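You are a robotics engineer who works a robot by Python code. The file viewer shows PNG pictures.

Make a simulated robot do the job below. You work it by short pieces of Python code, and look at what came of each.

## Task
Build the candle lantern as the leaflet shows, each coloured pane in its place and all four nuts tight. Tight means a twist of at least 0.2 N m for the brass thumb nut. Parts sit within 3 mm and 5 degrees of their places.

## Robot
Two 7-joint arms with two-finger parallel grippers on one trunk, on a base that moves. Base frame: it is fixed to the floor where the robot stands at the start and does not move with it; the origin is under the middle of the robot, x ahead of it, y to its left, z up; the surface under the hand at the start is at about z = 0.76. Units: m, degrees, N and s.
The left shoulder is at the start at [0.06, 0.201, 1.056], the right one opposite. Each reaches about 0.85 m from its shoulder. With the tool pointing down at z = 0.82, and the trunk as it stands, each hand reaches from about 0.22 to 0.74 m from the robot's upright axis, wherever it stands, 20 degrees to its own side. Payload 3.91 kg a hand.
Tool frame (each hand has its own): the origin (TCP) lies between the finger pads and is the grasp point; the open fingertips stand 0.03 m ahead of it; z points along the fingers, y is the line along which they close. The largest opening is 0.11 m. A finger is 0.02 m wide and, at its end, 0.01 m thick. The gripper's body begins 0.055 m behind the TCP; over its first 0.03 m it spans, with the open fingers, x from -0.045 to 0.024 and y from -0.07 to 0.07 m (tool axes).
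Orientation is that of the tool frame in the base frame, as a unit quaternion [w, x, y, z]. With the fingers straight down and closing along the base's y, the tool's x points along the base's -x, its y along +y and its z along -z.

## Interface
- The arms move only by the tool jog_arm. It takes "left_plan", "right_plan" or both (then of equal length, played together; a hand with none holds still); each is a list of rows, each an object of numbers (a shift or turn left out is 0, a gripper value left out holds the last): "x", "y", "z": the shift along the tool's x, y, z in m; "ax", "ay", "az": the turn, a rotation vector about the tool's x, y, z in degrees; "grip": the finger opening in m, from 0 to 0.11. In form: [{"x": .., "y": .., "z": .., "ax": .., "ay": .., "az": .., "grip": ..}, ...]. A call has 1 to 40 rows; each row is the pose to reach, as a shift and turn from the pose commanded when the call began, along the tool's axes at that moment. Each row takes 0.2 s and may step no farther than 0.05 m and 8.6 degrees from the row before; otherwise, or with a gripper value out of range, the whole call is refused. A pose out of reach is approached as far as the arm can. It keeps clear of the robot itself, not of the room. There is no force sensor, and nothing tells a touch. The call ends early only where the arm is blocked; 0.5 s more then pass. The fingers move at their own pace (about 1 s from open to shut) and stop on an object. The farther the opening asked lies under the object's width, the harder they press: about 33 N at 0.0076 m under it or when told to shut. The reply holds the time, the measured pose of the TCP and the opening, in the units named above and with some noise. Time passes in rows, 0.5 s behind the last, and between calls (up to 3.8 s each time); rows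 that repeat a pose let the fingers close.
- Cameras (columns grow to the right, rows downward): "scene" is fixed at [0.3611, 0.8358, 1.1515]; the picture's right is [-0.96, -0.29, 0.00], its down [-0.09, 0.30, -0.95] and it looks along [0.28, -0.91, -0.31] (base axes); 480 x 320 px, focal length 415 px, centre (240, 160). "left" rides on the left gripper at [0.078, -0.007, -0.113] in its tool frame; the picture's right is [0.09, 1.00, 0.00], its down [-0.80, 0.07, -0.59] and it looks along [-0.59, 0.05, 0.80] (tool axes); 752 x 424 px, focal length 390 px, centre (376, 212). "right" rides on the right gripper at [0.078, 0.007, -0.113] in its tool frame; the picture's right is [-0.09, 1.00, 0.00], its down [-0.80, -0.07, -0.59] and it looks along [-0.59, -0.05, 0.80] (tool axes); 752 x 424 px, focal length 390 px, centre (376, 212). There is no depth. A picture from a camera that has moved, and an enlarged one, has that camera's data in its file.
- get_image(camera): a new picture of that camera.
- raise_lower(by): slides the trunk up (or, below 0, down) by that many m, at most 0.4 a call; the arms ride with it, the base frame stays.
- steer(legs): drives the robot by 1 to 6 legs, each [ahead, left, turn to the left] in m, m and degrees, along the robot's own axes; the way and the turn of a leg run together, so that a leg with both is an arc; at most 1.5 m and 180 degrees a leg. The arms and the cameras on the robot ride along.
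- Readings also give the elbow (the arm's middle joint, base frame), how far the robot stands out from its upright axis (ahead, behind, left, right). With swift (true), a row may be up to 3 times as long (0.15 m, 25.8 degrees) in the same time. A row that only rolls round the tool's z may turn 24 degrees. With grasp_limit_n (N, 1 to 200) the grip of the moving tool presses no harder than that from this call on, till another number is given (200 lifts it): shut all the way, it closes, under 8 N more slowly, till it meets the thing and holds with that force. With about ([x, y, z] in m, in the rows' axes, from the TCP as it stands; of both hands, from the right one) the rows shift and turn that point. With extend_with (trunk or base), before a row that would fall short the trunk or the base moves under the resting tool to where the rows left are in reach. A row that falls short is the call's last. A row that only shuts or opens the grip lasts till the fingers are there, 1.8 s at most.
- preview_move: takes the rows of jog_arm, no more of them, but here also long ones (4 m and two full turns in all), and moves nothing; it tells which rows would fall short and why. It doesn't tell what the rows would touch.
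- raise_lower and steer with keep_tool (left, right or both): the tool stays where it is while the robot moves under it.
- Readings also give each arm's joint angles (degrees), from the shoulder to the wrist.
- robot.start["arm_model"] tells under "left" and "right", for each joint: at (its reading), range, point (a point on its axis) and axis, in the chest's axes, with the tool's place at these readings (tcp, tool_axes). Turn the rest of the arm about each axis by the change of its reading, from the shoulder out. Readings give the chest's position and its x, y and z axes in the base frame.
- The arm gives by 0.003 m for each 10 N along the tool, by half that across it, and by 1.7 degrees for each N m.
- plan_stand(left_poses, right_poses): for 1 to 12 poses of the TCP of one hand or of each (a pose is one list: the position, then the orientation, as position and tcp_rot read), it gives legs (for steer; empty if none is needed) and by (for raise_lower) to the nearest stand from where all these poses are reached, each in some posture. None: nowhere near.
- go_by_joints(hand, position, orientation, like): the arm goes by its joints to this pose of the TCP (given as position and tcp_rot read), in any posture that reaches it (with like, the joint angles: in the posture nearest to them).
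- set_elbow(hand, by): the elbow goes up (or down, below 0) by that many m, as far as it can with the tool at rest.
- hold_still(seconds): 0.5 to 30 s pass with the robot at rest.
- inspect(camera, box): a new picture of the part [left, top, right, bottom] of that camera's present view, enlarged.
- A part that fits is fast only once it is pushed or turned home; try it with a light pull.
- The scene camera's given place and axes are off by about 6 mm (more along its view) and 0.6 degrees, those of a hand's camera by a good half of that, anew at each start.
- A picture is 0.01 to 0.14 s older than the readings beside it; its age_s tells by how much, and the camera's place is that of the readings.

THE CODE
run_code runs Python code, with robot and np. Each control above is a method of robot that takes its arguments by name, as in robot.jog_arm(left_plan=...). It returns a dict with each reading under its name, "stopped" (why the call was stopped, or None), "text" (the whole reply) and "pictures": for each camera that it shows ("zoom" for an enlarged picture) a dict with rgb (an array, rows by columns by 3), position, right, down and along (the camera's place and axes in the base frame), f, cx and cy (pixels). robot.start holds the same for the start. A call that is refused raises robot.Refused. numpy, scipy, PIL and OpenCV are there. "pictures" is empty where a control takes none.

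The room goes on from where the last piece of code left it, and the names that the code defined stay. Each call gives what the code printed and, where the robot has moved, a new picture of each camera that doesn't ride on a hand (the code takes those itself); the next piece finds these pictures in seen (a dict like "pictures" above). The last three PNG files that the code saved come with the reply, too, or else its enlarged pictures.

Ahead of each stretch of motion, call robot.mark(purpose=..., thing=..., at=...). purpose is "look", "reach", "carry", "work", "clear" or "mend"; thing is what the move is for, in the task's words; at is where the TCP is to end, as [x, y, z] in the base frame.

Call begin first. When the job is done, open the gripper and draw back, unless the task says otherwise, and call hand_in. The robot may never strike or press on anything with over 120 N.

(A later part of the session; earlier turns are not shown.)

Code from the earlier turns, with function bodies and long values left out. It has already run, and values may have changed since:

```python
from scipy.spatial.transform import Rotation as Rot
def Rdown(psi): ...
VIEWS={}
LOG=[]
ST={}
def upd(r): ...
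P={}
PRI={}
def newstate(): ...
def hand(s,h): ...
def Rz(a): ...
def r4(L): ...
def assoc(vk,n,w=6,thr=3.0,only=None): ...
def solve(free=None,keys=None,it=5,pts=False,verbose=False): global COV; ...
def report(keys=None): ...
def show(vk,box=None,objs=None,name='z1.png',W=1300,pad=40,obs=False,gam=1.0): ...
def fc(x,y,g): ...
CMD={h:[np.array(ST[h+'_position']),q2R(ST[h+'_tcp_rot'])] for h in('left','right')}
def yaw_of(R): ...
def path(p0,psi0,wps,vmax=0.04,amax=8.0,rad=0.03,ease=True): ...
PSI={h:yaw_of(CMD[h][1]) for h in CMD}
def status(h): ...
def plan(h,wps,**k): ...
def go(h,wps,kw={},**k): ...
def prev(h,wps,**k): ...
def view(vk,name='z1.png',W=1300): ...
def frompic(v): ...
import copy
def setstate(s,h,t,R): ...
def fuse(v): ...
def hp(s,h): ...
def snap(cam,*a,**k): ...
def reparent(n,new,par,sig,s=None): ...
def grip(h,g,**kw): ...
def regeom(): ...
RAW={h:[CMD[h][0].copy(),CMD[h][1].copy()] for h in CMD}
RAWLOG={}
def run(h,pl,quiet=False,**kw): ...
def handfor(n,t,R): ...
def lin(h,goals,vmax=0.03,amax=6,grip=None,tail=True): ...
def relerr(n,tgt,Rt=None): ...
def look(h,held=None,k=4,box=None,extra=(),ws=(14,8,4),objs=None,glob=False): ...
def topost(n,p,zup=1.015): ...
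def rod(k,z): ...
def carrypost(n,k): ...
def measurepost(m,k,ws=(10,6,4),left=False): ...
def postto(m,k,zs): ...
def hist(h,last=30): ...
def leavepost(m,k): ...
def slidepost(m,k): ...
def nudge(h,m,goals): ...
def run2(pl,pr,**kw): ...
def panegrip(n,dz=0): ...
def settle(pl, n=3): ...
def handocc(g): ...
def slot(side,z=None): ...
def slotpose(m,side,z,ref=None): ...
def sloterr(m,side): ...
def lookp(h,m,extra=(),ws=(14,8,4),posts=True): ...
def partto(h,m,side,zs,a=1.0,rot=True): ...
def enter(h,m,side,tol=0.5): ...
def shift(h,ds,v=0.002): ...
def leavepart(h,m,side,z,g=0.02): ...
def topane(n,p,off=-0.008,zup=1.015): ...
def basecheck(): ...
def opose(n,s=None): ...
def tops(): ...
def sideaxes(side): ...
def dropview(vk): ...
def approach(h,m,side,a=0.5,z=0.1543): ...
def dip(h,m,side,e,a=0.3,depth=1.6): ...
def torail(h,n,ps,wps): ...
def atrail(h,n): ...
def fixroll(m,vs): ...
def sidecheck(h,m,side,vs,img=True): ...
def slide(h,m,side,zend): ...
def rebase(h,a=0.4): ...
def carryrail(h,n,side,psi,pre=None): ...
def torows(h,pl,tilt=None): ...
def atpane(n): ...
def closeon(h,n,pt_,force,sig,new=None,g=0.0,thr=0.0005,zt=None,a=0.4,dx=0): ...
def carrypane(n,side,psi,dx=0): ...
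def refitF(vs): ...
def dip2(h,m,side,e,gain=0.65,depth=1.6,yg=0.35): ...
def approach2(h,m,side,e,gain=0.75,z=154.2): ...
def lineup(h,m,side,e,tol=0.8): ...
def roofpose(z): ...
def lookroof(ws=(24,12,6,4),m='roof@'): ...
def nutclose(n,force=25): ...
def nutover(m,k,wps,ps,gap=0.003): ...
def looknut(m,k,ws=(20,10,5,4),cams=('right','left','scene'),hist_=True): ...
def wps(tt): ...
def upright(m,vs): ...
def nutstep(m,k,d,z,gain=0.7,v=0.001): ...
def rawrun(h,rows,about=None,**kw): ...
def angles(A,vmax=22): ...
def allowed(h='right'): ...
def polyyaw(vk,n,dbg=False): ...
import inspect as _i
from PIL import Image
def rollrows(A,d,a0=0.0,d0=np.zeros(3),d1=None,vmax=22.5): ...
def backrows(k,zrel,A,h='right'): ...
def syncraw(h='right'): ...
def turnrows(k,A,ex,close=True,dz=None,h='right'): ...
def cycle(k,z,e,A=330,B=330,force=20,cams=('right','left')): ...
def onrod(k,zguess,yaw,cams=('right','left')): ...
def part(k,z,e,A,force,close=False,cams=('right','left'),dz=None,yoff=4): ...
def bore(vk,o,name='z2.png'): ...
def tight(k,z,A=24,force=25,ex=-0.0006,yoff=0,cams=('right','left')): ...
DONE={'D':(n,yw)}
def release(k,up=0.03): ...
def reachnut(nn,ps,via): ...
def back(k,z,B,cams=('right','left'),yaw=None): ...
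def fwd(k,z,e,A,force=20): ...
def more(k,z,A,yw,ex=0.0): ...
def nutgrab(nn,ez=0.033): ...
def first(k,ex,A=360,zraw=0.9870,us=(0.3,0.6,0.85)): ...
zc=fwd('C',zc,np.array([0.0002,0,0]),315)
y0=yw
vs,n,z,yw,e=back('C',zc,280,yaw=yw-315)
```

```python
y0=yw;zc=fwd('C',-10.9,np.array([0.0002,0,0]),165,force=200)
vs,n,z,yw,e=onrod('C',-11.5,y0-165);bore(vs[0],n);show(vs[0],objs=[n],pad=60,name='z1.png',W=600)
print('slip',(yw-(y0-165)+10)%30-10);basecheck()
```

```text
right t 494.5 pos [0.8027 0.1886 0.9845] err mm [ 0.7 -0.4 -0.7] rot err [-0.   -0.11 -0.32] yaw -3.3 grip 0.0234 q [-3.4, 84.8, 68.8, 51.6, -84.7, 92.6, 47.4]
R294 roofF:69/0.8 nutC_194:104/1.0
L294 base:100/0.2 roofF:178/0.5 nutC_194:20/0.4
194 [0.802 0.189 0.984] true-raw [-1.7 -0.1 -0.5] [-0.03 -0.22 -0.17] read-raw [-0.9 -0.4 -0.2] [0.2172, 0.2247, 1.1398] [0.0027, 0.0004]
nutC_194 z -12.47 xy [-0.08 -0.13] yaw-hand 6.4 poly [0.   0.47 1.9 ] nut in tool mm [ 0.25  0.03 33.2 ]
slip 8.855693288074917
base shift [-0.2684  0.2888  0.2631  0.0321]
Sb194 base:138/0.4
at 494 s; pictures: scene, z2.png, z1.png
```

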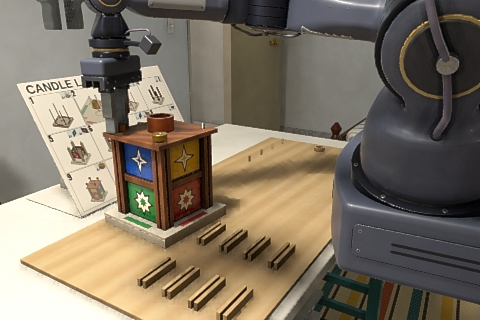

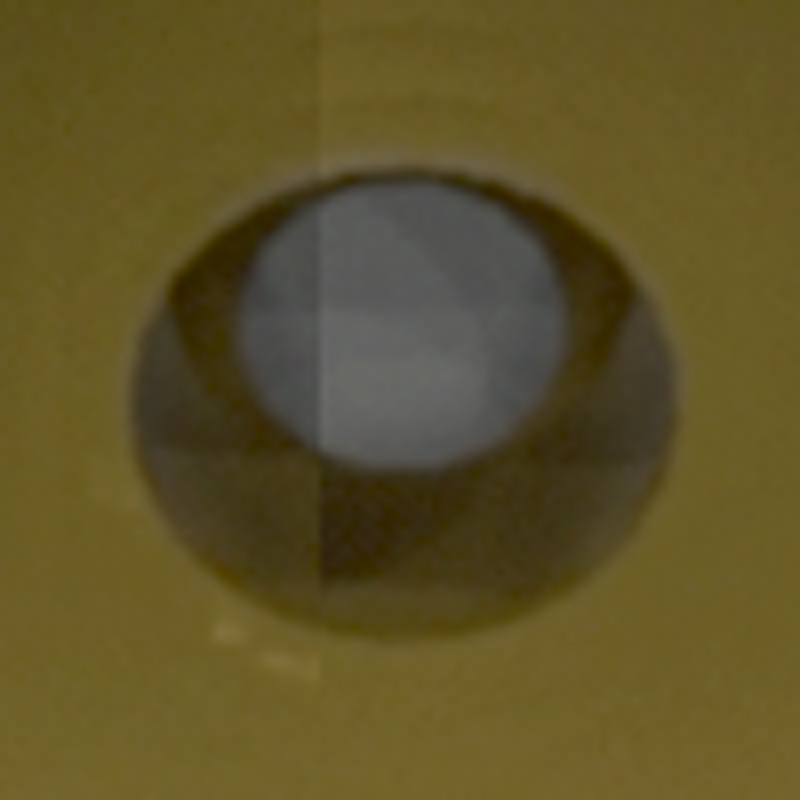

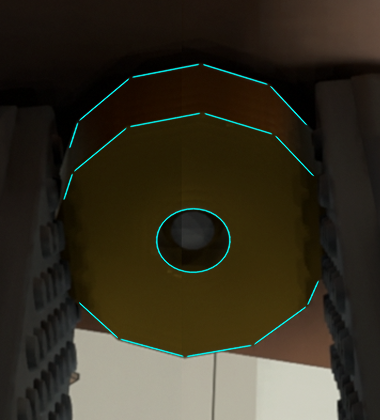

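```python
vs,n,z,yw,e=more('C',-12.2,16,yw,ex=0.0002)
```

```text
right t 495.2 pos [0.8027 0.1885 0.9845] err mm [ 0.7 -0.5 -0.7] rot err [ 0.08 -0.25 -0.  ] yaw -19.0 grip 0.0234 q [-3.4, 85.0, 69.3, 51.5, -85.2, 92.9, 63.1]
R295 roofF:89/1.1 nutC_195:109/1.8
L295 base:100/0.2 roofF:179/0.5 nutC_195:29/0.5
195 [0.802 0.189 0.985] true-raw [-1.9  0.1 -0. ] [ 0.03 -0.19  0.17] read-raw [-0.9 -0.5 -0.2] [0.2162, 0.2231, 1.1407] [0.0024, 0.0002]
nutC_195 z -12.36 xy [-0.12 -0.05] yaw-hand 6.2 poly [-0.5   0.6   2.15] nut in tool mm [-0.03 -0.07 33.54]
slip 0.1758020742613553
base shift [-0.3175  0.3701  0.3146  0.0336]
Sb195 base:138/0.4
at 495 s; pictures: scene, z1.png
```

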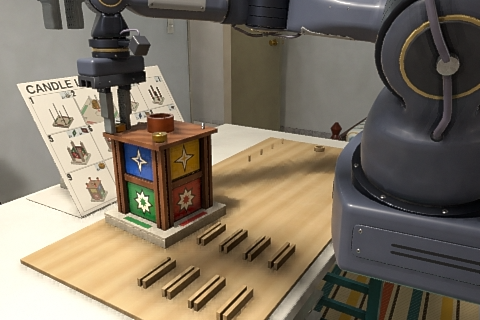

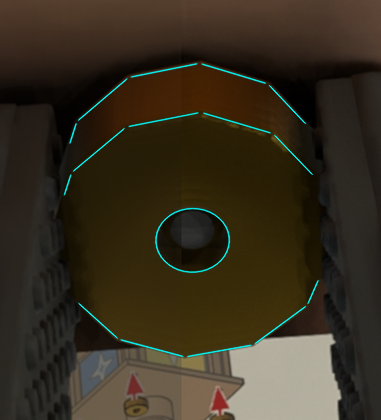

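```python
vs,n,z,yw,e=more('C',-12.2,32,yw,ex=0.0001)
```

```text
right t 496.3 pos [0.8023 0.1885 0.9845] err mm [ 0.3 -0.4 -0.7] rot err [-0.05 -0.1   0.43] yaw -50.6 grip 0.0234 q [-3.6, 84.6, 68.2, 51.5, -84.2, 92.6, 94.6]
R296 base:28/0.2 roofF:130/0.5 nutC_196:106/1.4
L296 base:100/0.2 roofF:180/0.5 nutC_196:36/0.5
196 [0.801 0.189 0.985] true-raw [-2.2  0.6  0.4] [-0.13 -0.13  0.41] read-raw [-1.3 -0.4 -0.2] [0.2161, 0.2231, 1.1405] [0.0023, 0.0002]
nutC_196 z -12.06 xy [-0.09 -0.04] yaw-hand 4.3 poly [0.   1.42 2.1 ] nut in tool mm [-0.53  0.04 33.67]
slip -1.6423243500992157
base shift [-0.3023  0.3455  0.2966  0.0336]
Sb196 base:138/0.4
at 496 s; pictures: scene, z1.png
```

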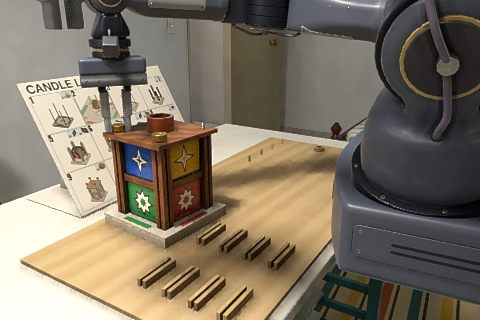

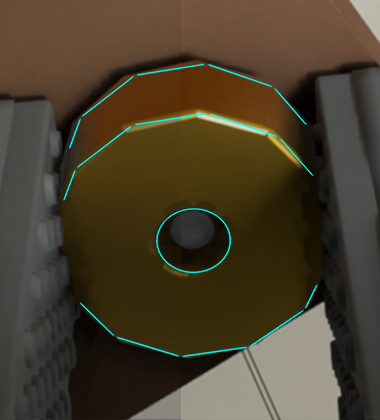

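```python
vs,n,z,yw,e=more('C',-12.1,20,yw+2,ex=-0.0001)
```

```text
right t 497.2 pos [0.8017 0.1891 0.9846] err mm [-0.3  0.2 -0.6] rot err [0.29 0.21 0.47] yaw -70.5 grip 0.0242 q [-3.5, 84.5, 68.4, 51.5, -83.9, 92.6, 114.5]
R297 base:39/0.4 roofF:156/0.7 nutC_197:116/1.1
L297 base:100/0.2 roofF:176/0.4 nutC_197:32/0.7
197 [0.801 0.19  0.985] true-raw [-2.3  1.3  0.5] [0.25 0.15 0.58] read-raw [-1.9  0.2 -0.1] [0.217, 0.2234, 1.1386] [0.0027, 0.0006]
nutC_197 z -11.98 xy [-0.19 -0.06] yaw-hand -13.4 poly [0.   0.69 2.12] nut in tool mm [-1.46  0.06 33.65]
slip 10.457697489548536
base shift [-0.4132  0.5571  0.4233  0.0339]
Sb197 base:138/0.4
at 497 s; pictures: scene, z1.png
```

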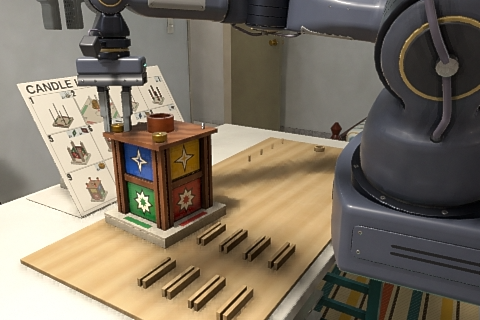

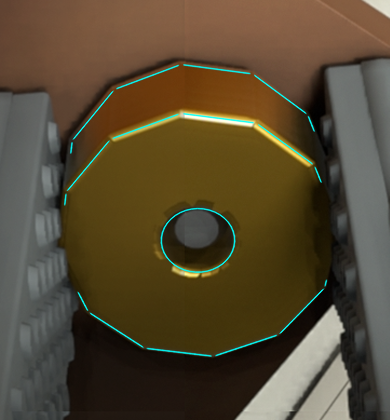

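```python
y0=yw;vs,n,z,yw,e=more('C',-12.0,24,yw+18,ex=0.0);print('nut turned',(y0-yw+5)%30-5)
```

```text
right t 498.1 pos [0.8017 0.1873 0.9849] err mm [-0.3 -1.6 -0.3] rot err [0.26 0.39 0.06] yaw -94.9 grip 0.0244 q [-3.9, 84.2, 67.7, 50.9, -83.1, 92.6, 138.6]
R298 base:66/0.3 roofF:19/2.0 nutC_198:89/1.5
L298 base:100/0.2 roofF:171/0.5 nutC_198:28/0.8
198 [0.802 0.189 0.986] true-raw [-1.8  0.2  0.9] [ 0.31  0.25 -0.02] read-raw [-1.9 -1.6  0.2] [0.2169, 0.2234, 1.1379] [0.0024, 0.0003]
nutC_198 z -11.67 xy [-0.04  0.  ] yaw-hand 10.7 poly [0.   0.52 1.95] nut in tool mm [-0.25  0.26 33.74]
slip 5.502560876448115
base shift [-0.3125  0.3578  0.3042  0.0325]
Sb198 base:138/0.4
nut turned 0.49743912355188513
at 498 s; pictures: scene, z1.png
```

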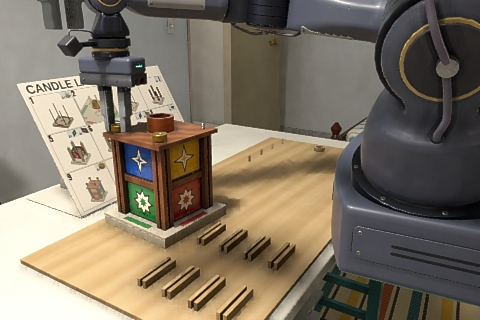

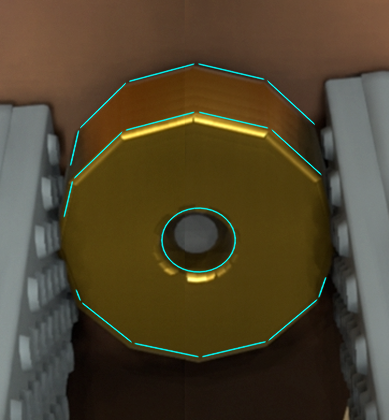

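```python
y0=yw
robot.mark(purpose='work',thing='brass thumb nut',at=list(CMD['right'][0]))
rows=[dict(grip=0.029),dict(az=-4.0),dict(az=-4.0,grip=0.0),dict(az=-4.0)]+[dict(az=-4.0+a) for a in(3,6,9,12)]
r=rawrun('right',rows);syncraw();status('right')
vs,n,z,yw,e=onrod('C',-11.8,y0-11);show(vs[0],objs=[n],pad=60,name='z1.png',W=600);bore(vs[0],n);print('nut turned',(y0-yw+5)%30-5);basecheck()
```

```text
right t 501.3 pos [0.801  0.1908 0.9847] err mm [-1.   1.9 -0.5] rot err [0.13 0.39 0.09] yaw -102.9 grip 0.0236 q [-3.7, 85.0, 68.4, 50.9, -84.3, 92.7, 146.8]
R299 base:93/0.4 roofF:52/1.0 nutC_199:112/1.5
L299 base:100/0.2 roofF:171/0.5 nutC_199:17/0.7
199 [0.802 0.191 0.986] true-raw [-1.5  1.7  0.8] [-0.    0.26  0.1 ] read-raw [-2.6  1.9 -0. ] [0.2165, 0.2238, 1.1408] [0.0024, 0.0004]
nutC_199 z -11.50 xy [-0.13 -0.  ] yaw-hand -10.9 poly [0.   0.67 2.2 ] nut in tool mm [-1.53  0.19 33.5 ]
nut turned -0.45751190006308207
base shift [-0.3002  0.3379  0.2922  0.0303]
Sb199 base:138/0.4
at 501 s; pictures: scene, z1.png, z2.png
```

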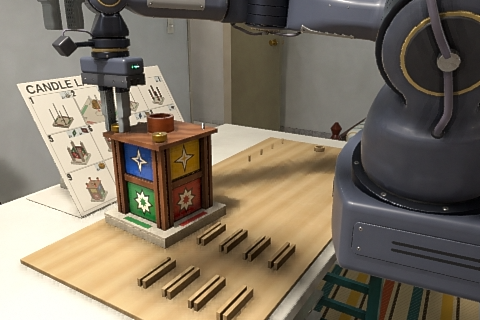

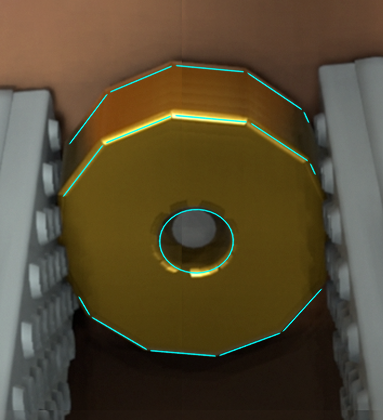

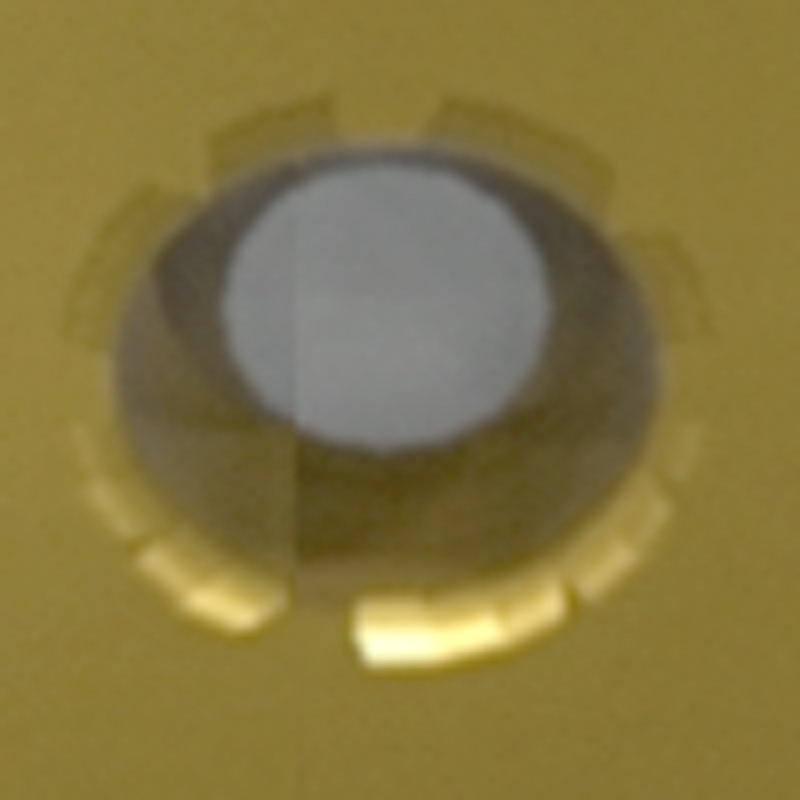

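```python
y0=yw;q0=np.array(ST['right_joint angles'])
r=rawrun('right',[dict(az=0.6),dict(az=1.2)]);syncraw();status('right');print(np.array(ST['right_joint angles'])-q0)
vs,n,z,yw,e=onrod('C',-11.7,y0);show(vs[0],objs=[n],pad=60,name='z1.png',W=600);print('nut turned',(y0-yw+5)%30-5)
```

```text
right t 501.9 pos [0.8009 0.1909 0.9846] err mm [-1.1  2.  -0.6] rot err [0.   0.   0.14] yaw -104.1 grip 0.0233 q [-3.5, 84.8, 68.2, 51.6, -84.3, 92.3, 148.2]
[ 0.2 -0.2 -0.2  0.7  0.  -0.4  1.4]
R300 base:93/0.4 roofF:40/1.0 nutC_200:109/0.9
L300 base:100/0.2 roofF:169/0.5 nutC_200:16/0.5
200 [0.802 0.191 0.985] true-raw [-1.5  1.6  0.8] [ 0.08 -0.08  0.2 ] read-raw [-2.7  2.  -0.1] [0.2169, 0.2239, 1.1407] [0.0026, 0.0005]
nutC_200 z -11.32 xy [-0.14  0.06] yaw-hand -10.0 poly [0.   0.81 2.08] nut in tool mm [-1.48  0.02 33.31]
nut turned 0.1056680115088966
at 502 s; pictures: scene, z1.png
```

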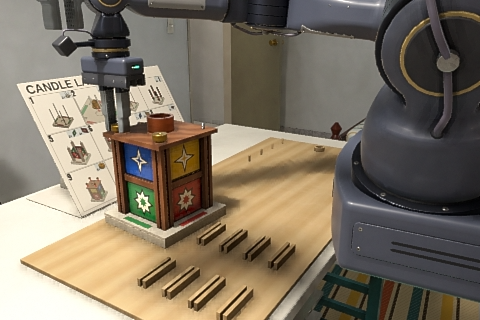

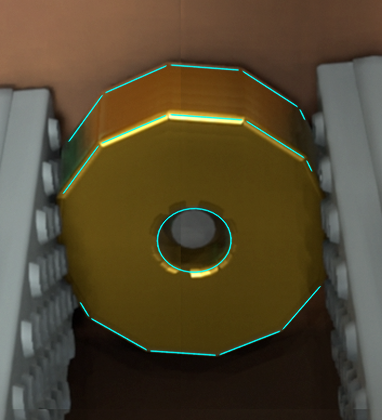

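```python
y0=yw
r=rawrun('right',[dict(az=2.0),dict(az=4.0),dict(az=6.0)]);syncraw();status('right')
vs,n,z,yw,e=onrod('C',-11.6,y0-1);show(vs[0],objs=[n],pad=60,name='z1.png',W=600);print('nut turned',(y0-yw+5)%30-5)
```

```text
right t 503.0 pos [0.8009 0.1885 0.9852] err mm [-1.1 -0.4 -0. ] rot err [ 0.32 -0.06  0.92] yaw -109.3 grip 0.0233 q [-3.5, 84.6, 67.7, 51.6, -83.7, 92.0, 153.2]
R301 base:95/0.3 roofF:38/1.1 nutC_201:112/1.0
L301 base:100/0.2 roofF:169/0.5 nutC_201:16/0.7
201 [0.802 0.19  0.986] true-raw [-1.7  0.6  0.8] [ 0.16 -0.04  0.99] read-raw [-2.7 -0.4  0.5] [0.2164, 0.2239, 1.1407] [0.0022, 0.0004]
nutC_201 z -11.24 xy [-0.16  0.07] yaw-hand -5.0 poly [0.   0.87 2.15] nut in tool mm [-0.49  0.04 33.28]
nut turned 0.2352274262264018
at 503 s; pictures: scene, z1.png
```

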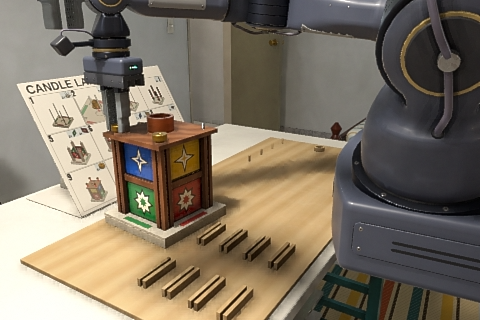

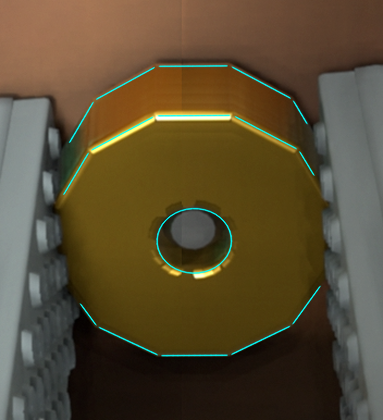

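```python
DONE['C']=(n,yw)
g=opose('nutC')[0]+[0,0,0.0333];print(g,P['nutC'])
def quat(R):
    q=Rot.from_matrix(R).as_quat();return [float(q[3]),*map(float,q[:3])]
for ps in(-92,-62,-32,-2,28,58,88,118,148):
    pl=[(CMD['right'][0]+[0,0,0.05],PSI['right'],0.035),(np.array([0.68,-0.02,1.03]),(PSI['right']*2+ps)/3,0.035),(np.array([0.45,-0.07,0.92]),(PSI['right']+2*ps)/3,0.035),(g+[0,0,0.05],ps,0.035),(g,ps,0.035)]
    t=robot.preview_move(right_plan=torows('right',pl))['text'];st=robot.plan_stand(right_poses=[[*map(float,g),*quat(Rdown(ps))],[*map(float,g+[0,0,0.06]),*quat(Rdown(ps))]])
    print(ps,t[:260],'|',st.get('legs'),st.get('by'))
Image.fromarray(np.asarray(seen['scene']['rgb']).astype('uint8')).save('z1.png')
```

```text
[ 0.3821 -0.0518  0.8012] [ 0.3821 -0.0518  0.     -1.7403  0.      0.    ]
-92 right hand would fall short: row 4, 5 (row 4: the arm would meet the robot's body; short by 0.049 m and 3.0 degrees; the last pose is in reach with the trunk moved by -0.15 m; with extend_with the robot looks for a place from which the rows are in reach) | [[0.0, 0.075, 0.0]] 0.0
-62 right hand would fall short: row 4, 5 (row 4: the arm would meet the robot's body; short by 0.025 m and 4.0 degrees; the last pose is in reach with the trunk moved by -0.1 m; with extend_with the robot looks for a place from which the rows are in reach) | [[-0.075, 0.0, 0.0]] 0.0
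-32 right hand would fall short: row 4, 5 (row 4: the arm would meet the robot's body; short by 0.023 m and 7.0 degrees; the last pose is in reach with the trunk moved by -0.25 m; with extend_with the robot looks for a place from which the rows are in reach) | [[-0.075, 0.0, 0.0]] 0.0
-2 right hand would fall short: row 4, 5 (row 4: the arm would meet the robot's body; short by 0.023 m and 8.0 degrees; the last pose is in reach with the trunk moved by -0.15 m; with extend_with the robot looks for a place from which the rows are in reach) | [[-0.075, 0.0, 0.0]] 0.0
28 right hand would fall short: row 4, 5 (row 4: the arm would meet the robot's body; short by 0.03 m and 14.0 degrees; the last pose is in reach with the trunk moved by -0.2 m; with extend_with the robot looks for a place from which the rows are in reach) | [[-0.075, 0.0, 0.0]] 0.0
58 right hand would fall short: row 4, 5 (row 4: the arm would meet the robot's body; short by 0.046 m and 26.0 degrees; the last pose is in reach with the trunk moved by -0.15 m; with extend_with the robot looks for a place from which the rows are in reach) | [[-0.075, 0.0, 0.0]] 0.0
88 right hand would fall short: row 4, 5 (row 4: the arm would meet the robot's body; short by 0.047 m and 139.0 degrees; the last pose is in reach with the trunk moved by -0.15 m; with extend_with the robot looks for a place from which the rows are in reach) | [[0.0, 0.075, 0.0]] 0.0
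118 right hand would fall short: row 4, 5 (row 4: the arm would meet the robot's body; short by 0.043 m and 124.0 degrees; the last pose is in reach with the trunk moved by -0.15 m; with extend_with the robot looks for a place from which the rows are in reach) | [[0.0, 0.075, 0.0]] 0.0
148 right hand would fall short: row 4, 5 (row 4: the arm would meet the robot's body; short by 0.044 m and 122.0 degrees; the last pose is in reach with the trunk moved by -0.15 m; with extend_with the robot looks for a place from which the rows are in reach) | [[-0.075, 0.0, 0.0]] 0.0
at 503 s; pictures: scene, z1.png
```

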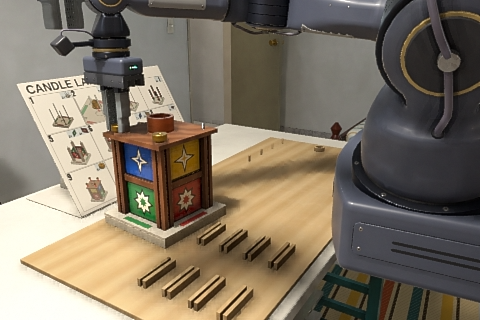

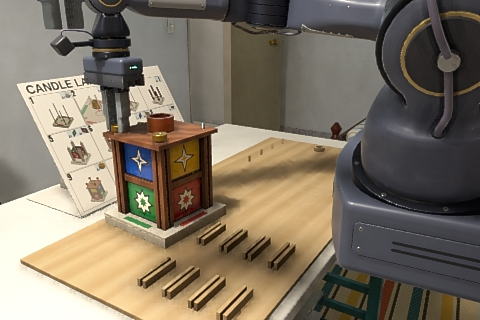

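```python
import types
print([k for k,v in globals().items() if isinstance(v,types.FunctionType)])
last=None
for L in LOG:
    p=L.get('robot x, y, heading')
    if p is not None and (last is None or np.abs(np.array(p)-last).max()>0.01 and np.abs(np.array(p)-last)[:2].max()>0.005): print(L['time_s'],p);last=np.array(p)
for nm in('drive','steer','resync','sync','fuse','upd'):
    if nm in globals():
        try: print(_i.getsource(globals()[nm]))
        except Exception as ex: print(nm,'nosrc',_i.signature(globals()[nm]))
```

```text
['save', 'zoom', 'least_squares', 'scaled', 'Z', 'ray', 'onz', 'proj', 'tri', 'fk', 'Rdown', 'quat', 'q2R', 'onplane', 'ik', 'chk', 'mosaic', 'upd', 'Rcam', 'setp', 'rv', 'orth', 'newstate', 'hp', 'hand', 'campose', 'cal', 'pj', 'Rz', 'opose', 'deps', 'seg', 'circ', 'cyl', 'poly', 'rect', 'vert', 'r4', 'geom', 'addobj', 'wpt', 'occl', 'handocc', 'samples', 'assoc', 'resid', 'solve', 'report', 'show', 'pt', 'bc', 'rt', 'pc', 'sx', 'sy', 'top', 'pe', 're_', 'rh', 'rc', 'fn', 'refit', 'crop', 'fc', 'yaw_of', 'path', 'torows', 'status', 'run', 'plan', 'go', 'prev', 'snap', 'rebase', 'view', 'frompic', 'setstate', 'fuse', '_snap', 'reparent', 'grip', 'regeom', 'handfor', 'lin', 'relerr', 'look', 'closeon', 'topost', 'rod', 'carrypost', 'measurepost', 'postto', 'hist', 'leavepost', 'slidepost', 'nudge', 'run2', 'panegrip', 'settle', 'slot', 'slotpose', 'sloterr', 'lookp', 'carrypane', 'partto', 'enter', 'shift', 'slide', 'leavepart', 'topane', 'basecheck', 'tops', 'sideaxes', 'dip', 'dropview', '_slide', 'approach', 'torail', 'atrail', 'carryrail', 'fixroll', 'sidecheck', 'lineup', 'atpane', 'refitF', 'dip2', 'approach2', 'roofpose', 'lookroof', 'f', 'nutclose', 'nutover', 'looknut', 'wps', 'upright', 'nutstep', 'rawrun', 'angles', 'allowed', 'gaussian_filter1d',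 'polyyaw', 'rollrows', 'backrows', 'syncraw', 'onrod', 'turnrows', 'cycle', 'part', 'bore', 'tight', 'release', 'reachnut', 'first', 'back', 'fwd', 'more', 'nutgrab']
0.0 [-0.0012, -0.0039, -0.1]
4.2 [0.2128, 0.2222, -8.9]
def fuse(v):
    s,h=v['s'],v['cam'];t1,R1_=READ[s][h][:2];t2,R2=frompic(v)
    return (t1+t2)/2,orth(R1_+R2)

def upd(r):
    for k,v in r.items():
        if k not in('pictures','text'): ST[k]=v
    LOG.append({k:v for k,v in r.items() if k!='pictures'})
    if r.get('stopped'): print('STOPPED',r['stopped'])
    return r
at 503 s; pictures: none, as the robot has not moved
```

```python
RAW['right'][0]=RAW['right'][0]+[-0.0016,0,0.0001];TR=np.array([0.0,0.0,0.0004]);syncraw()
p,R=CMD['right'];robot.mark(purpose='clear',thing='brass thumb nut',at=list(p+[0,0,0.055]))
rawrun('right',[dict(grip=0.035)]+[dict(z=-0.055*u) for u in(0.15,0.5,0.85,1.0)]);syncraw();status('right')
def basepose():
    x,y,a=ST['robot x, y, heading'];return np.array([x,y,0]),Rz(a),a
t0,R0,a0=basepose()
robot.mark(purpose='reach',thing='brass thumb nut',at=list(g))
r=upd(robot.steer(legs=[[-0.08,0,0]]));t1,R1,a1=basepose();print(t1,a1)
for h in('left','right'):
    Rr=R1@R0.T
    for D_ in(RAW,CMD): D_[h]=[t1+Rr@(D_[h][0]-t0),Rr@D_[h][1]]
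    PSI[h]+=a1-a0;status(h)
RAWLOG[len(LOG)]=copy.deepcopy(RAW)
s=newstate();vs=[snap('right',4),snap('left',4)]
for w in(20,10,5,4):
    keys=[(vk,o) for vk in vs for o in VIEWS[vk]['objs'] if assoc(vk,o,w)]
    solve(free=[hp(s,'left'),hp(s,'right')],keys=keys,it=3)
report(keys);hist('right',1);hist('left',1)
for ps in(-32,-2,28,58):
    pl=[(np.array([0.62,0.0,1.03]),(PSI['right']*2+ps)/3,0.035),(np.array([0.45,-0.07,0.92]),(PSI['right']+2*ps)/3,0.035),(g+[0,0,0.05],ps,0.035),(g,ps,0.035)]
    print(ps,robot.preview_move(right_plan=torows('right',pl))['text'][:260])
show(vs[1],box=[0,0,752,424],objs=['roofF','base'],name='z1.png',W=1200)
```

```text
right t 504.9 pos [0.8024 0.1888 1.0402] err mm [ 0.4 -0.1 -0. ] rot err [ 0.09  0.07 -0.16] yaw -110.4 grip 0.0354 q [-6.4, 80.5, 69.8, 48.3, -81.7, 97.4, 152.8]
[0.1357 0.2346 0.    ] -9.0
left t 506.5 pos [0.6201 0.4338 1.1685] err mm [-3.1  2.2 -1.5] rot err [-0.38 -0.17 -0.01] yaw -19.1 grip 0.0163 q [4.8, 17.4, 8.7, 88.1, -22.9, 77.5, -0.9]
right t 506.5 pos [0.7208 0.2015 1.0402] err mm [-4.   1.1 -0. ] rot err [ 0.    0.   -0.06] yaw -110.4 grip 0.0354 q [-7.5, 81.6, 69.4, 44.0, -81.9, 97.6, 150.1]
R303 base:7/0.8 postC:6/1.6 postB:21/0.5 rail1F:16/1.0 roofF:103/1.4 nutD_163:22/1.4 nutB_179:146/0.7 nutC_201:124/0.7
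L303 base:132/0.2 postC:27/0.4 postB:44/0.5 postA:30/0.4 rail1F:30/0.9 rail2F:32/0.1 roofF:76/0.7 nutB_179:75/1.1
203 [0.721 0.202 1.041] true-raw [-3.9  1.9  1.1] [ 0.08 -0.08 -0.03] read-raw [-4.   1.1  0.4] [0.1254, 0.2393, 1.1378] [-0.0104, 0.0025]
203 [0.62  0.434 1.169] true-raw [-4.1  3.6 -1.5] [-0.22 -0.17 -0.16] read-raw [-3.6  3.1 -2.2] [0.1254, 0.2393, 1.1378] [-0.0104, 0.0025]
-32 every row is in reach
-2 every row is in reach
28 every row is in reach
58 every row is in reach
at 506 s; pictures: scene, z1.png
```

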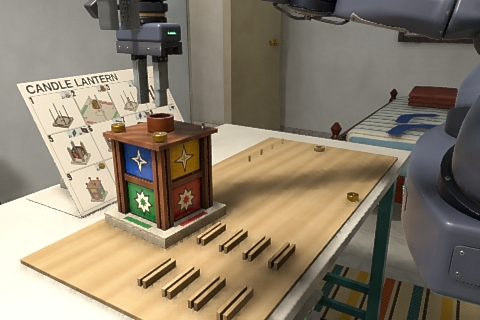

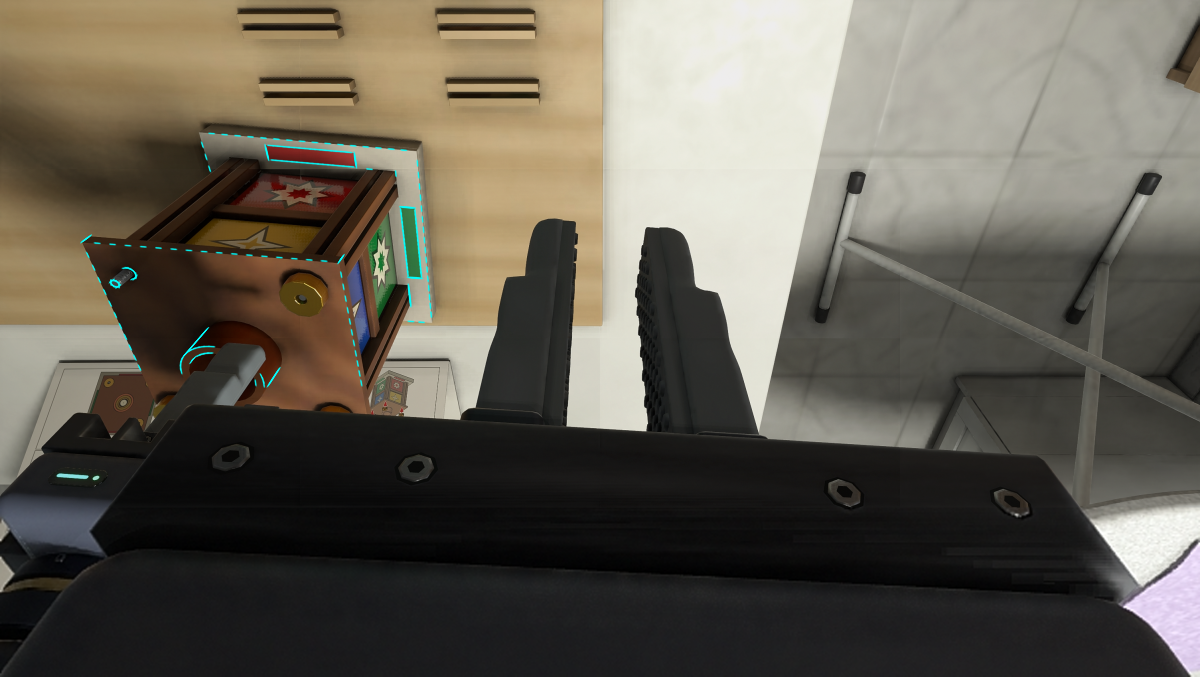

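```python
ps=28.3;robot.mark(purpose='reach',thing='brass thumb nut',at=list(g))
pl=plan('right',[([0.60,0.04,1.035],-70,0.037),([0.43,-0.055,0.93],0,0.037),(g+[0,0,0.06],ps-3,0.037),(g+[0,0,0.022],ps,0.037)],rad=0.06)
print(len(pl),robot.preview_move(right_plan=torows('right',pl))['text'][:260])
run('right',pl)
vs=look('right',ws=(40,20,8,4));hist('right',1);s=newstate();th,Rh=hand(s,'right');print('nut in tool',Rh.T@(opose('nutC')[0]-th)*1e3,polyyaw(vs[0],'nutC'))
show(vs[0],objs=['nutC'],pad=120,name='z1.png',W=700)
```

```text
20 every row is in reach
right t 511.5 pos [ 0.3807 -0.0506  0.8229] err mm [-1.4  1.2 -0.3] rot err [ 0.25 -0.06 -0.17] yaw 28.1 grip 0.0373 q [72.5, 79.9, 60.5, 131.7, -111.9, 79.1, 25.9]
R304 nutC:149/1.0
hand corr [-0.2943 -0.1176  0.838   0.0075 -0.0136 -0.0064] true-cmd [-2.04  0.75  0.46] [ 0.31 -0.06 -0.15]
204 [ 0.38  -0.051  0.824] true-raw [-2.   0.8  0.9] [ 0.31 -0.06 -0.15] read-raw [-1.4  1.2  0.1] [0.1239, 0.2378, 1.1365] [-0.0116, 0.0015]
nut in tool [-1.2478 -1.8624 55.7579] (np.float64(3.5), np.float64(1.6), np.float64(2.06))
at 512 s; pictures: scene, z1.png
```

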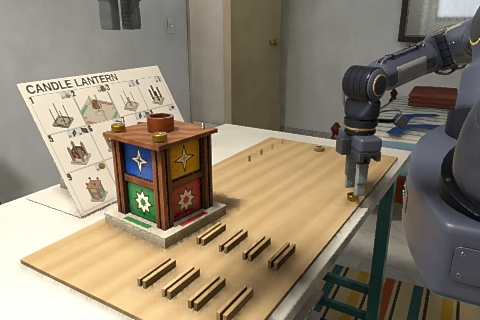

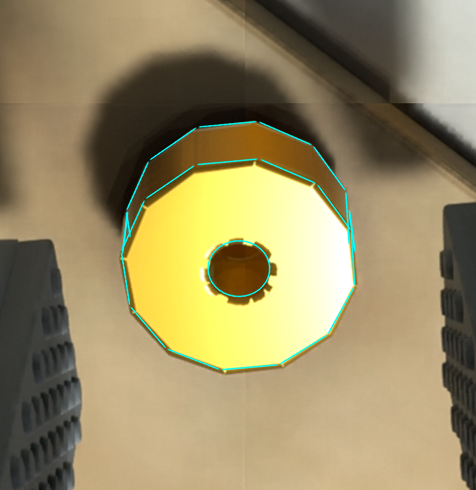

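```python
RAW['right'][0]=RAW['right'][0]+[-0.0018,0.0009,0.0002];syncraw()
gg=opose('nutC')[0]+[0,0,0.033]
run('right',[(gg+[0,0,dz],ps,0.037) for dz in(0.016,0.008,0.003,0.001,0)])
vs=look('right',ws=(20,8,4));hist('right',1);s=newstate();th,Rh=hand(s,'right');e=Rh.T@(opose('nutC')[0]-th)*1e3;print('nut in tool',e)
show(vs[0],objs=['nutC'],pad=120,name='z1.png',W=600)
if abs(e[1])<1.3 and abs(e[0]+0.5*(e[2]-33))<1.3: m=nutgrab('nutC',0.033)
```

```text
right t 512.8 pos [ 0.3817 -0.0519  0.7992] err mm [-0.4 -0.1 -1.7] rot err [ 0.25 -0.06 -0.17] yaw 28.1 grip 0.0373 q [72.8, 82.5, 57.4, 129.5, -115.7, 77.8, 25.2]
R305 nutC:167/1.2
hand corr [-0.2747  0.3323  0.863   0.006  -0.0134 -0.0068] true-cmd [-0.3   0.38  0.07] [ 0.32 -0.05 -0.14]
205 [ 0.382 -0.051  0.801] true-raw [-0.3  0.4  0.5] [ 0.32 -0.05 -0.14] read-raw [-0.4 -0.1 -1.3] [0.1219, 0.239, 1.1345] [-0.0117, 0.0015]
nut in tool [ 0.0243 -0.6264 33.0708]
right t 513.6 pos [ 0.3814 -0.0516  0.7995] err mm [-0.7  0.2 -1.4] rot err [ 0.28 -0.17 -0.17] yaw 28.1 grip 0.0243 q [72.8, 82.5, 57.4, 129.6, -115.8, 77.8, 25.3]
R306 nutC@:118/0.6
nutC@ [  0.0165  -0.0281 -33.54     2.0523  -0.0015   0.4674]
at 514 s; pictures: scene, z1.png, z3.png
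```

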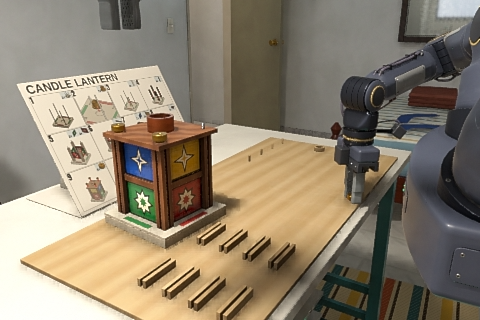

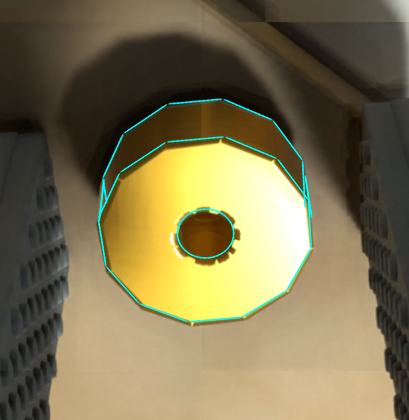

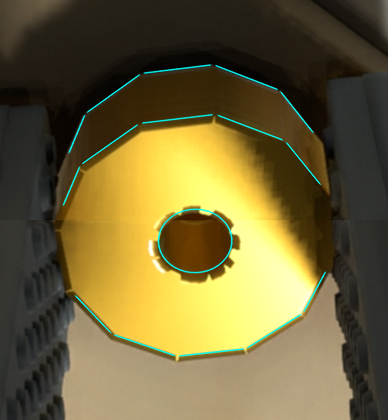

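```python
P[m][:]=[0.0,0,-0.033,2,0,0];PRI[m][0][:]=P[m];PRI[m][1][:]=[0.0004,0.0002,0.0005,3,0.1,0.1]
nutover(m,'A',lambda t:plan('right',[([0.39,-0.05,0.87],42,None),([0.50,0.0,1.02],105,None),([0.63,0.095,1.04],165,None),(t+[0,0,0.03],190,None),(t+[0,0,0.009],192,None)],rad=0.06,amax=8.3),192,gap=0.0035)
print(allowed())
vs,d=looknut(m,'A',hist_=False)
for i,vk in enumerate(vs):
    try: show(vk,objs=[m],pad=60,name='z%d.png'%(i+1),W=600)
    except Exception as ex: print(vk,'not in view')
```

```text
right t 519.3 pos [0.6616 0.122  0.9985] err mm [-0.2  0.6 -1.8] rot err [0.   0.   0.05] yaw -168.0 grip 0.0243 q [13.0, 79.0, 73.4, 73.1, -84.6, 95.0, -143.4]
[320.0, -30.0]
R307 roofF:39/0.5 nutB_179:91/1.5 nutC@:120/0.9
L307 base:122/0.2 postC:26/0.4 postB:44/0.5 postA:30/0.3 rail1F:30/0.8 rail2F:32/0.5 roofF:106/0.6 nutB_179:75/1.5 nutC@:11/1.2
S307 roofF:4/0.1 nutC@:11/0.5
nutC@ [ -0.403   -0.0451 -32.0725   3.0028   0.011    0.0526]
207 [0.662 0.122 0.999] true-raw [ 0.4  0.9 -0.6] [0.08 0.02 0.16] read-raw [-0.2  0.6 -1.4] [0.1239, 0.2385, 1.1377] [-0.0107, 0.0021]
nutC@ off mm (base axes) [0.42 1.24 3.75] lean deg [-0.   -0.09] yaw rel 34.41
at 519 s; pictures: scene, z1.png, z2.png, z3.png
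```

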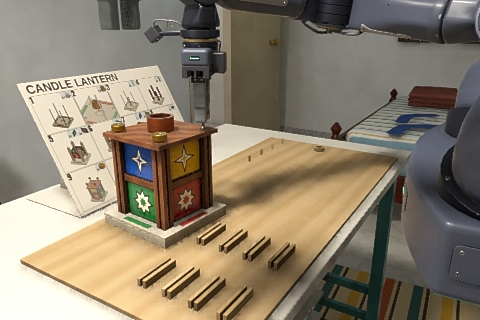

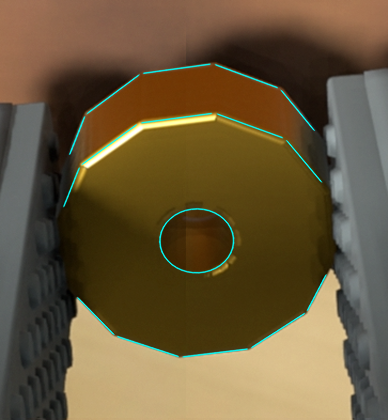

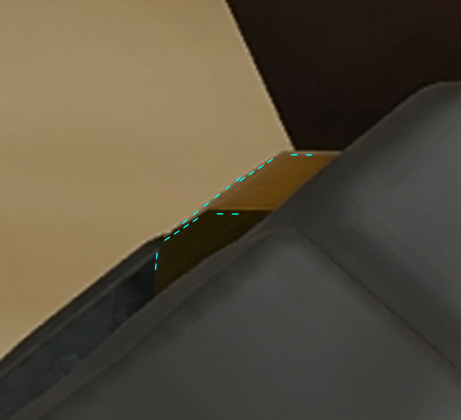

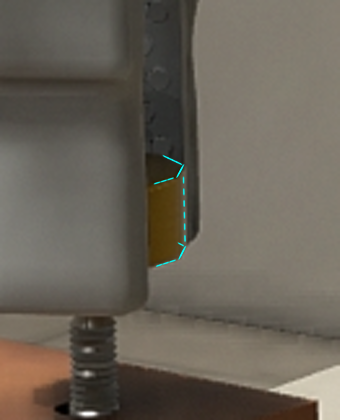

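```python
nutstep(m,'A',np.array([0.3,1.15,3.4]),-2.3,gain=0.75,v=0.0015)
vs,d=looknut(m,'A',ws=(12,6,4),hist_=False)
show(vs[0],objs=[m],pad=60,name='z1.png',W=600)
for A in(315,345,375): print(A,robot.preview_move(right_plan=[dict(z=0.005)]+[dict(z=0.005,az=float(a)) for a in angles(A)])['text'][:200])
print(allowed())
```

```text
right t 520.8 pos [0.6609 0.1203 0.993 ] err mm [-0.4 -0.4 -1.6] rot err [-0.13  0.1   0.05] yaw -168.0 grip 0.0243 q [13.4, 79.8, 74.0, 73.2, -85.5, 95.3, -143.4]
R308 roofF:40/0.4 nutB_179:102/1.4 nutC@:119/0.8
L308 base:122/0.2 postC:26/0.4 postB:44/0.5 postA:30/0.3 rail1F:29/0.9 rail2F:32/0.6 roofF:106/0.6 nutB_179:75/1.5 nutC@:11/1.0
S308 roofF:10/0.2 nutC@:11/0.9
nutC@ [ -0.3116   0.0017 -32.1839   2.5924  -0.0115   0.0778]
208 [0.662 0.122 0.994] true-raw [ 0.7  0.8 -0.5] [-0.01  0.15  0.17] read-raw [-0.4 -0.4 -1.2] [0.1238, 0.2397, 1.1366] [-0.0109, 0.0021]
nutC@ off mm (base axes) [ 0.3   0.28 -1.97] lean deg [0.07 0.01] yaw rel 34.01
315 every row is in reach
345 every row is in reach
375 every row is in reach
[320.0, -30.0]
at 521 s; pictures: scene, z1.png
```

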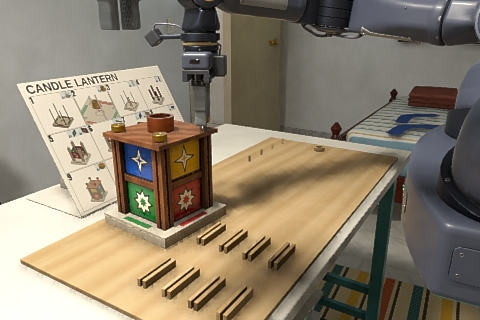

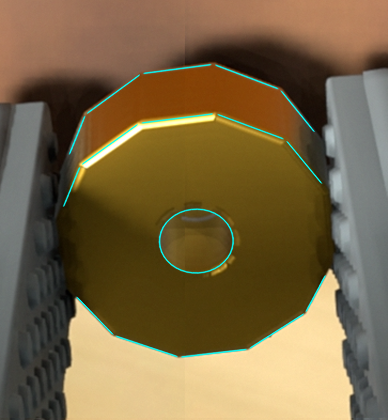

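```python
TR=np.array([0.0005,0.0008,-0.0005]);syncraw()
r=first('A',0.0002,A=305,zraw=0.9880)
vs,n,z,yw,e=onrod('A',-8,PSI['right'],cams=('right','left'));bore(vs[0],n,'z3.png');print(allowed())
if not r.get('stopped') and 'short' not in r['text'] and -9.6<z<-7.0:
    vs,n,z,yw,e=back('A',-8.1,315,yaw=yw)
```

```text
[-0.2156  0.0579  6.2073]
right t 524.8 pos [0.6607 0.1206 0.9876] err mm [-1.  -0.6  0.3] rot err [ 0.  0. -0.] yaw -113.0 grip 0.0243 q [11.3, 74.0, 62.8, 73.9, -76.7, 86.7, 160.7]
R309 roofF:75/0.6 nutA_209:118/0.8
L309 base:122/0.2 roofF:100/0.5 nutA_209:28/1.1
209 [0.662 0.121 0.987] true-raw [ 0.3  0.7 -0.9] [-0.04 -0.02  0.11] read-raw [-0.5  0.2 -0.2] [0.1248, 0.2388, 1.1407] [-0.0108, 0.0021]
nutA_209 z -8.90 xy [-0.04  0.01] yaw-hand 2.9 poly [0.   0.52 1.97] nut in tool mm [ 0.37  0.08 32.28]
[10.0, -330.0]
right t 529.1 pos [0.6629 0.1203 0.989 ] err mm [ 1.1 -1.1  0.8] rot err [-0.02  0.11  0.01] yaw -158.0 grip 0.0306 q [13.7, 80.3, 74.0, 73.4, -86.1, 95.0, -153.4]
R310 roofF:15/1.5 nutA_210:103/1.4
L310 base:122/0.2 roofF:102/0.5 nutA_210:6/0.6
210 [0.662 0.121 0.989] true-raw [ 1.1 -0.1  0.2] [-0.07  0.12  0.13] read-raw [ 1.6 -0.3  0.3] [0.1247, 0.239, 1.1351] [-0.0107, 0.0021]
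nutA_210 z -7.45 xy [ 0.   -0.01] yaw-hand -11.7 poly [0.   1.12 1.94] nut in tool mm [-0.16 -1.06 32.83]
at 529 s; pictures: scene, z3.png, z1.png, z2.png
```

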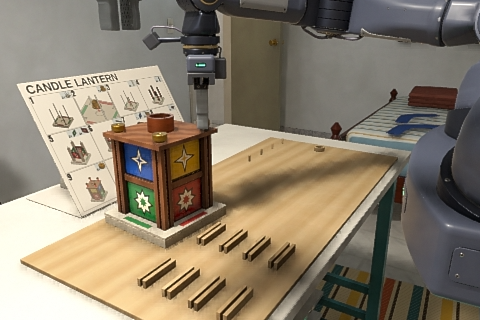

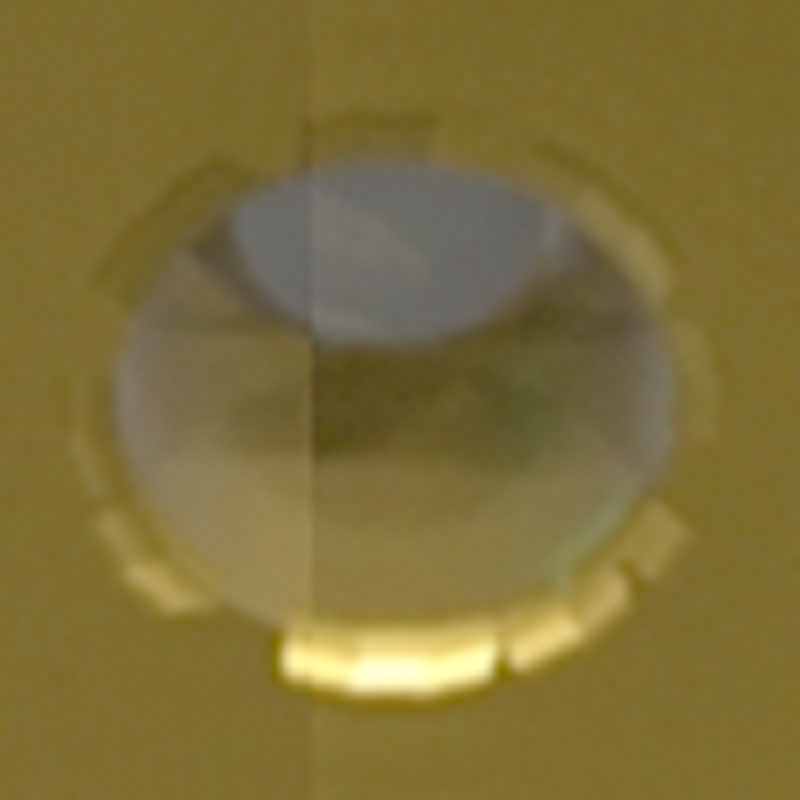

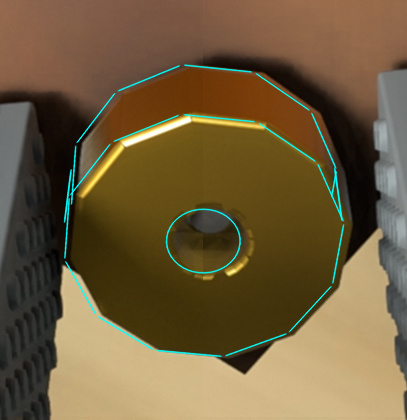

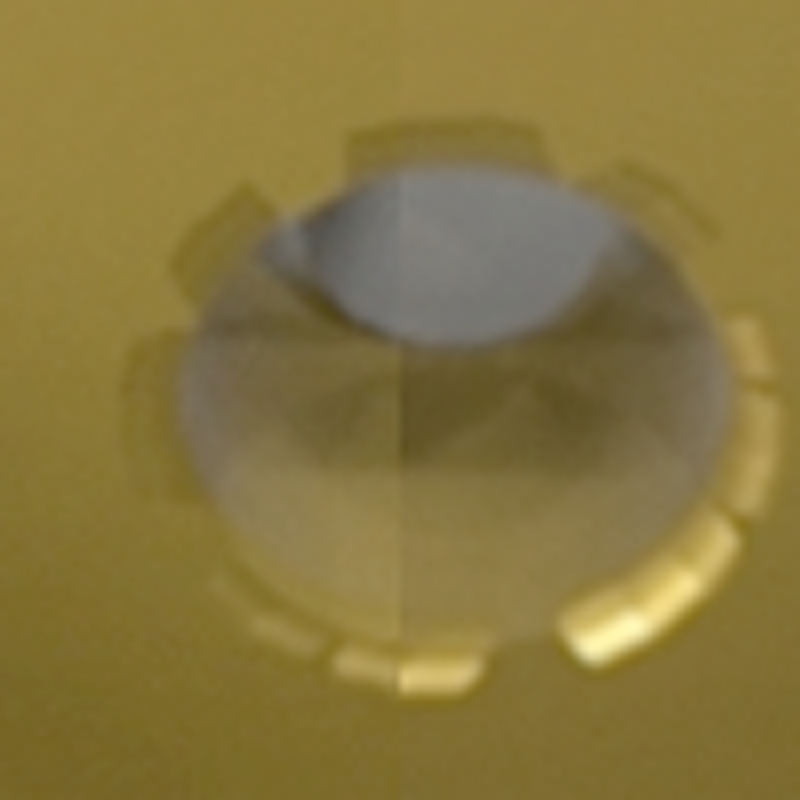

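```python
TR=np.array([0.0005,0.0006,-0.0003])
zc=fwd('A',-8.1,np.array([-0.0003,0,0]),315)
y0=yw;vs,n,z,yw,e=back('A',zc,325,yaw=yw-315);print('lag',(yw-(y0-315)+15)%30-15);bore(vs[0],n,'z3.png')
assert abs(e[1])<0.0018 and abs(z-zc)<1.6
zc=fwd('A',zc,np.array([e[0]+0.5*(e[2]-0.0328),0,0]),325)
y0=yw;vs,n,z,yw,e=back('A',zc,315,yaw=yw-325);print('lag',(yw-(y0-325)+15)%30-15,zc)
```

```text
right t 533.5 pos [0.6618 0.1213 0.9874] err mm [-0.1 -0.2 -0.1] rot err [ 0.16 -0.03 -0.  ] yaw -113.0 grip 0.025 q [11.1, 73.8, 62.3, 73.6, -76.1, 86.2, 160.5]
right t 537.5 pos [0.6622 0.1208 0.9874] err mm [ 0.4 -0.6  0.1] rot err [ 0.03 -0.11  0.05] yaw -148.0 grip 0.031 q [13.6, 79.9, 73.1, 73.5, -85.6, 94.3, -163.3]
R312 roofF:37/0.7 nutA_212:173/1.0
L312 base:122/0.2 roofF:105/0.6 nutA_212:14/1.0
212 [0.663 0.122 0.987] true-raw [ 1.3  0.8 -0.4] [-0.05 -0.02  0.2 ] read-raw [ 0.9 -0.  -0.2] [0.1238, 0.2398, 1.1348] [-0.0108, 0.0021]
nutA_212 z -8.92 xy [-0.01  0.07] yaw-hand -6.6 poly [0.5  0.88 2.26] nut in tool mm [-0.71 -0.38 32.63]
lag 0.15839198456620807
right t 542.0 pos [0.6615 0.1222 0.9861] err mm [-0.4  0.5 -0.3] rot err [ 0.03  0.16 -0.26] yaw -113.3 grip 0.0249 q [10.9, 73.7, 62.2, 73.7, -76.1, 86.4, 160.9]
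right t 546.2 pos [0.661  0.1214 0.9868] err mm [-0.8 -0.   0.4] rot err [0.2  0.16 0.15] yaw -157.9 grip 0.0308 q [13.8, 80.1, 73.4, 73.7, -85.7, 94.4, -153.4]
R314 roofF:36/0.7 nutA_214:170/1.1
L314 base:122/0.2 roofF:105/0.5 nutA_214:8/1.2
214 [0.662 0.121 0.987] true-raw [0.7 0.2 0.1] [0.2  0.08 0.26] read-raw [-0.3  0.6  0.1] [0.1249, 0.2389, 1.1351] [-0.0108, 0.0022]
nutA_214 z -9.67 xy [0.02 0.06] yaw-hand 7.7 poly [-0.5   1.14  2.35] nut in tool mm [-0.03 -0.33 32.95]
lag -0.6598773415017831 -9.877777777777778
at 546 s; pictures: scene, z3.png, z1.png, z2.png
```

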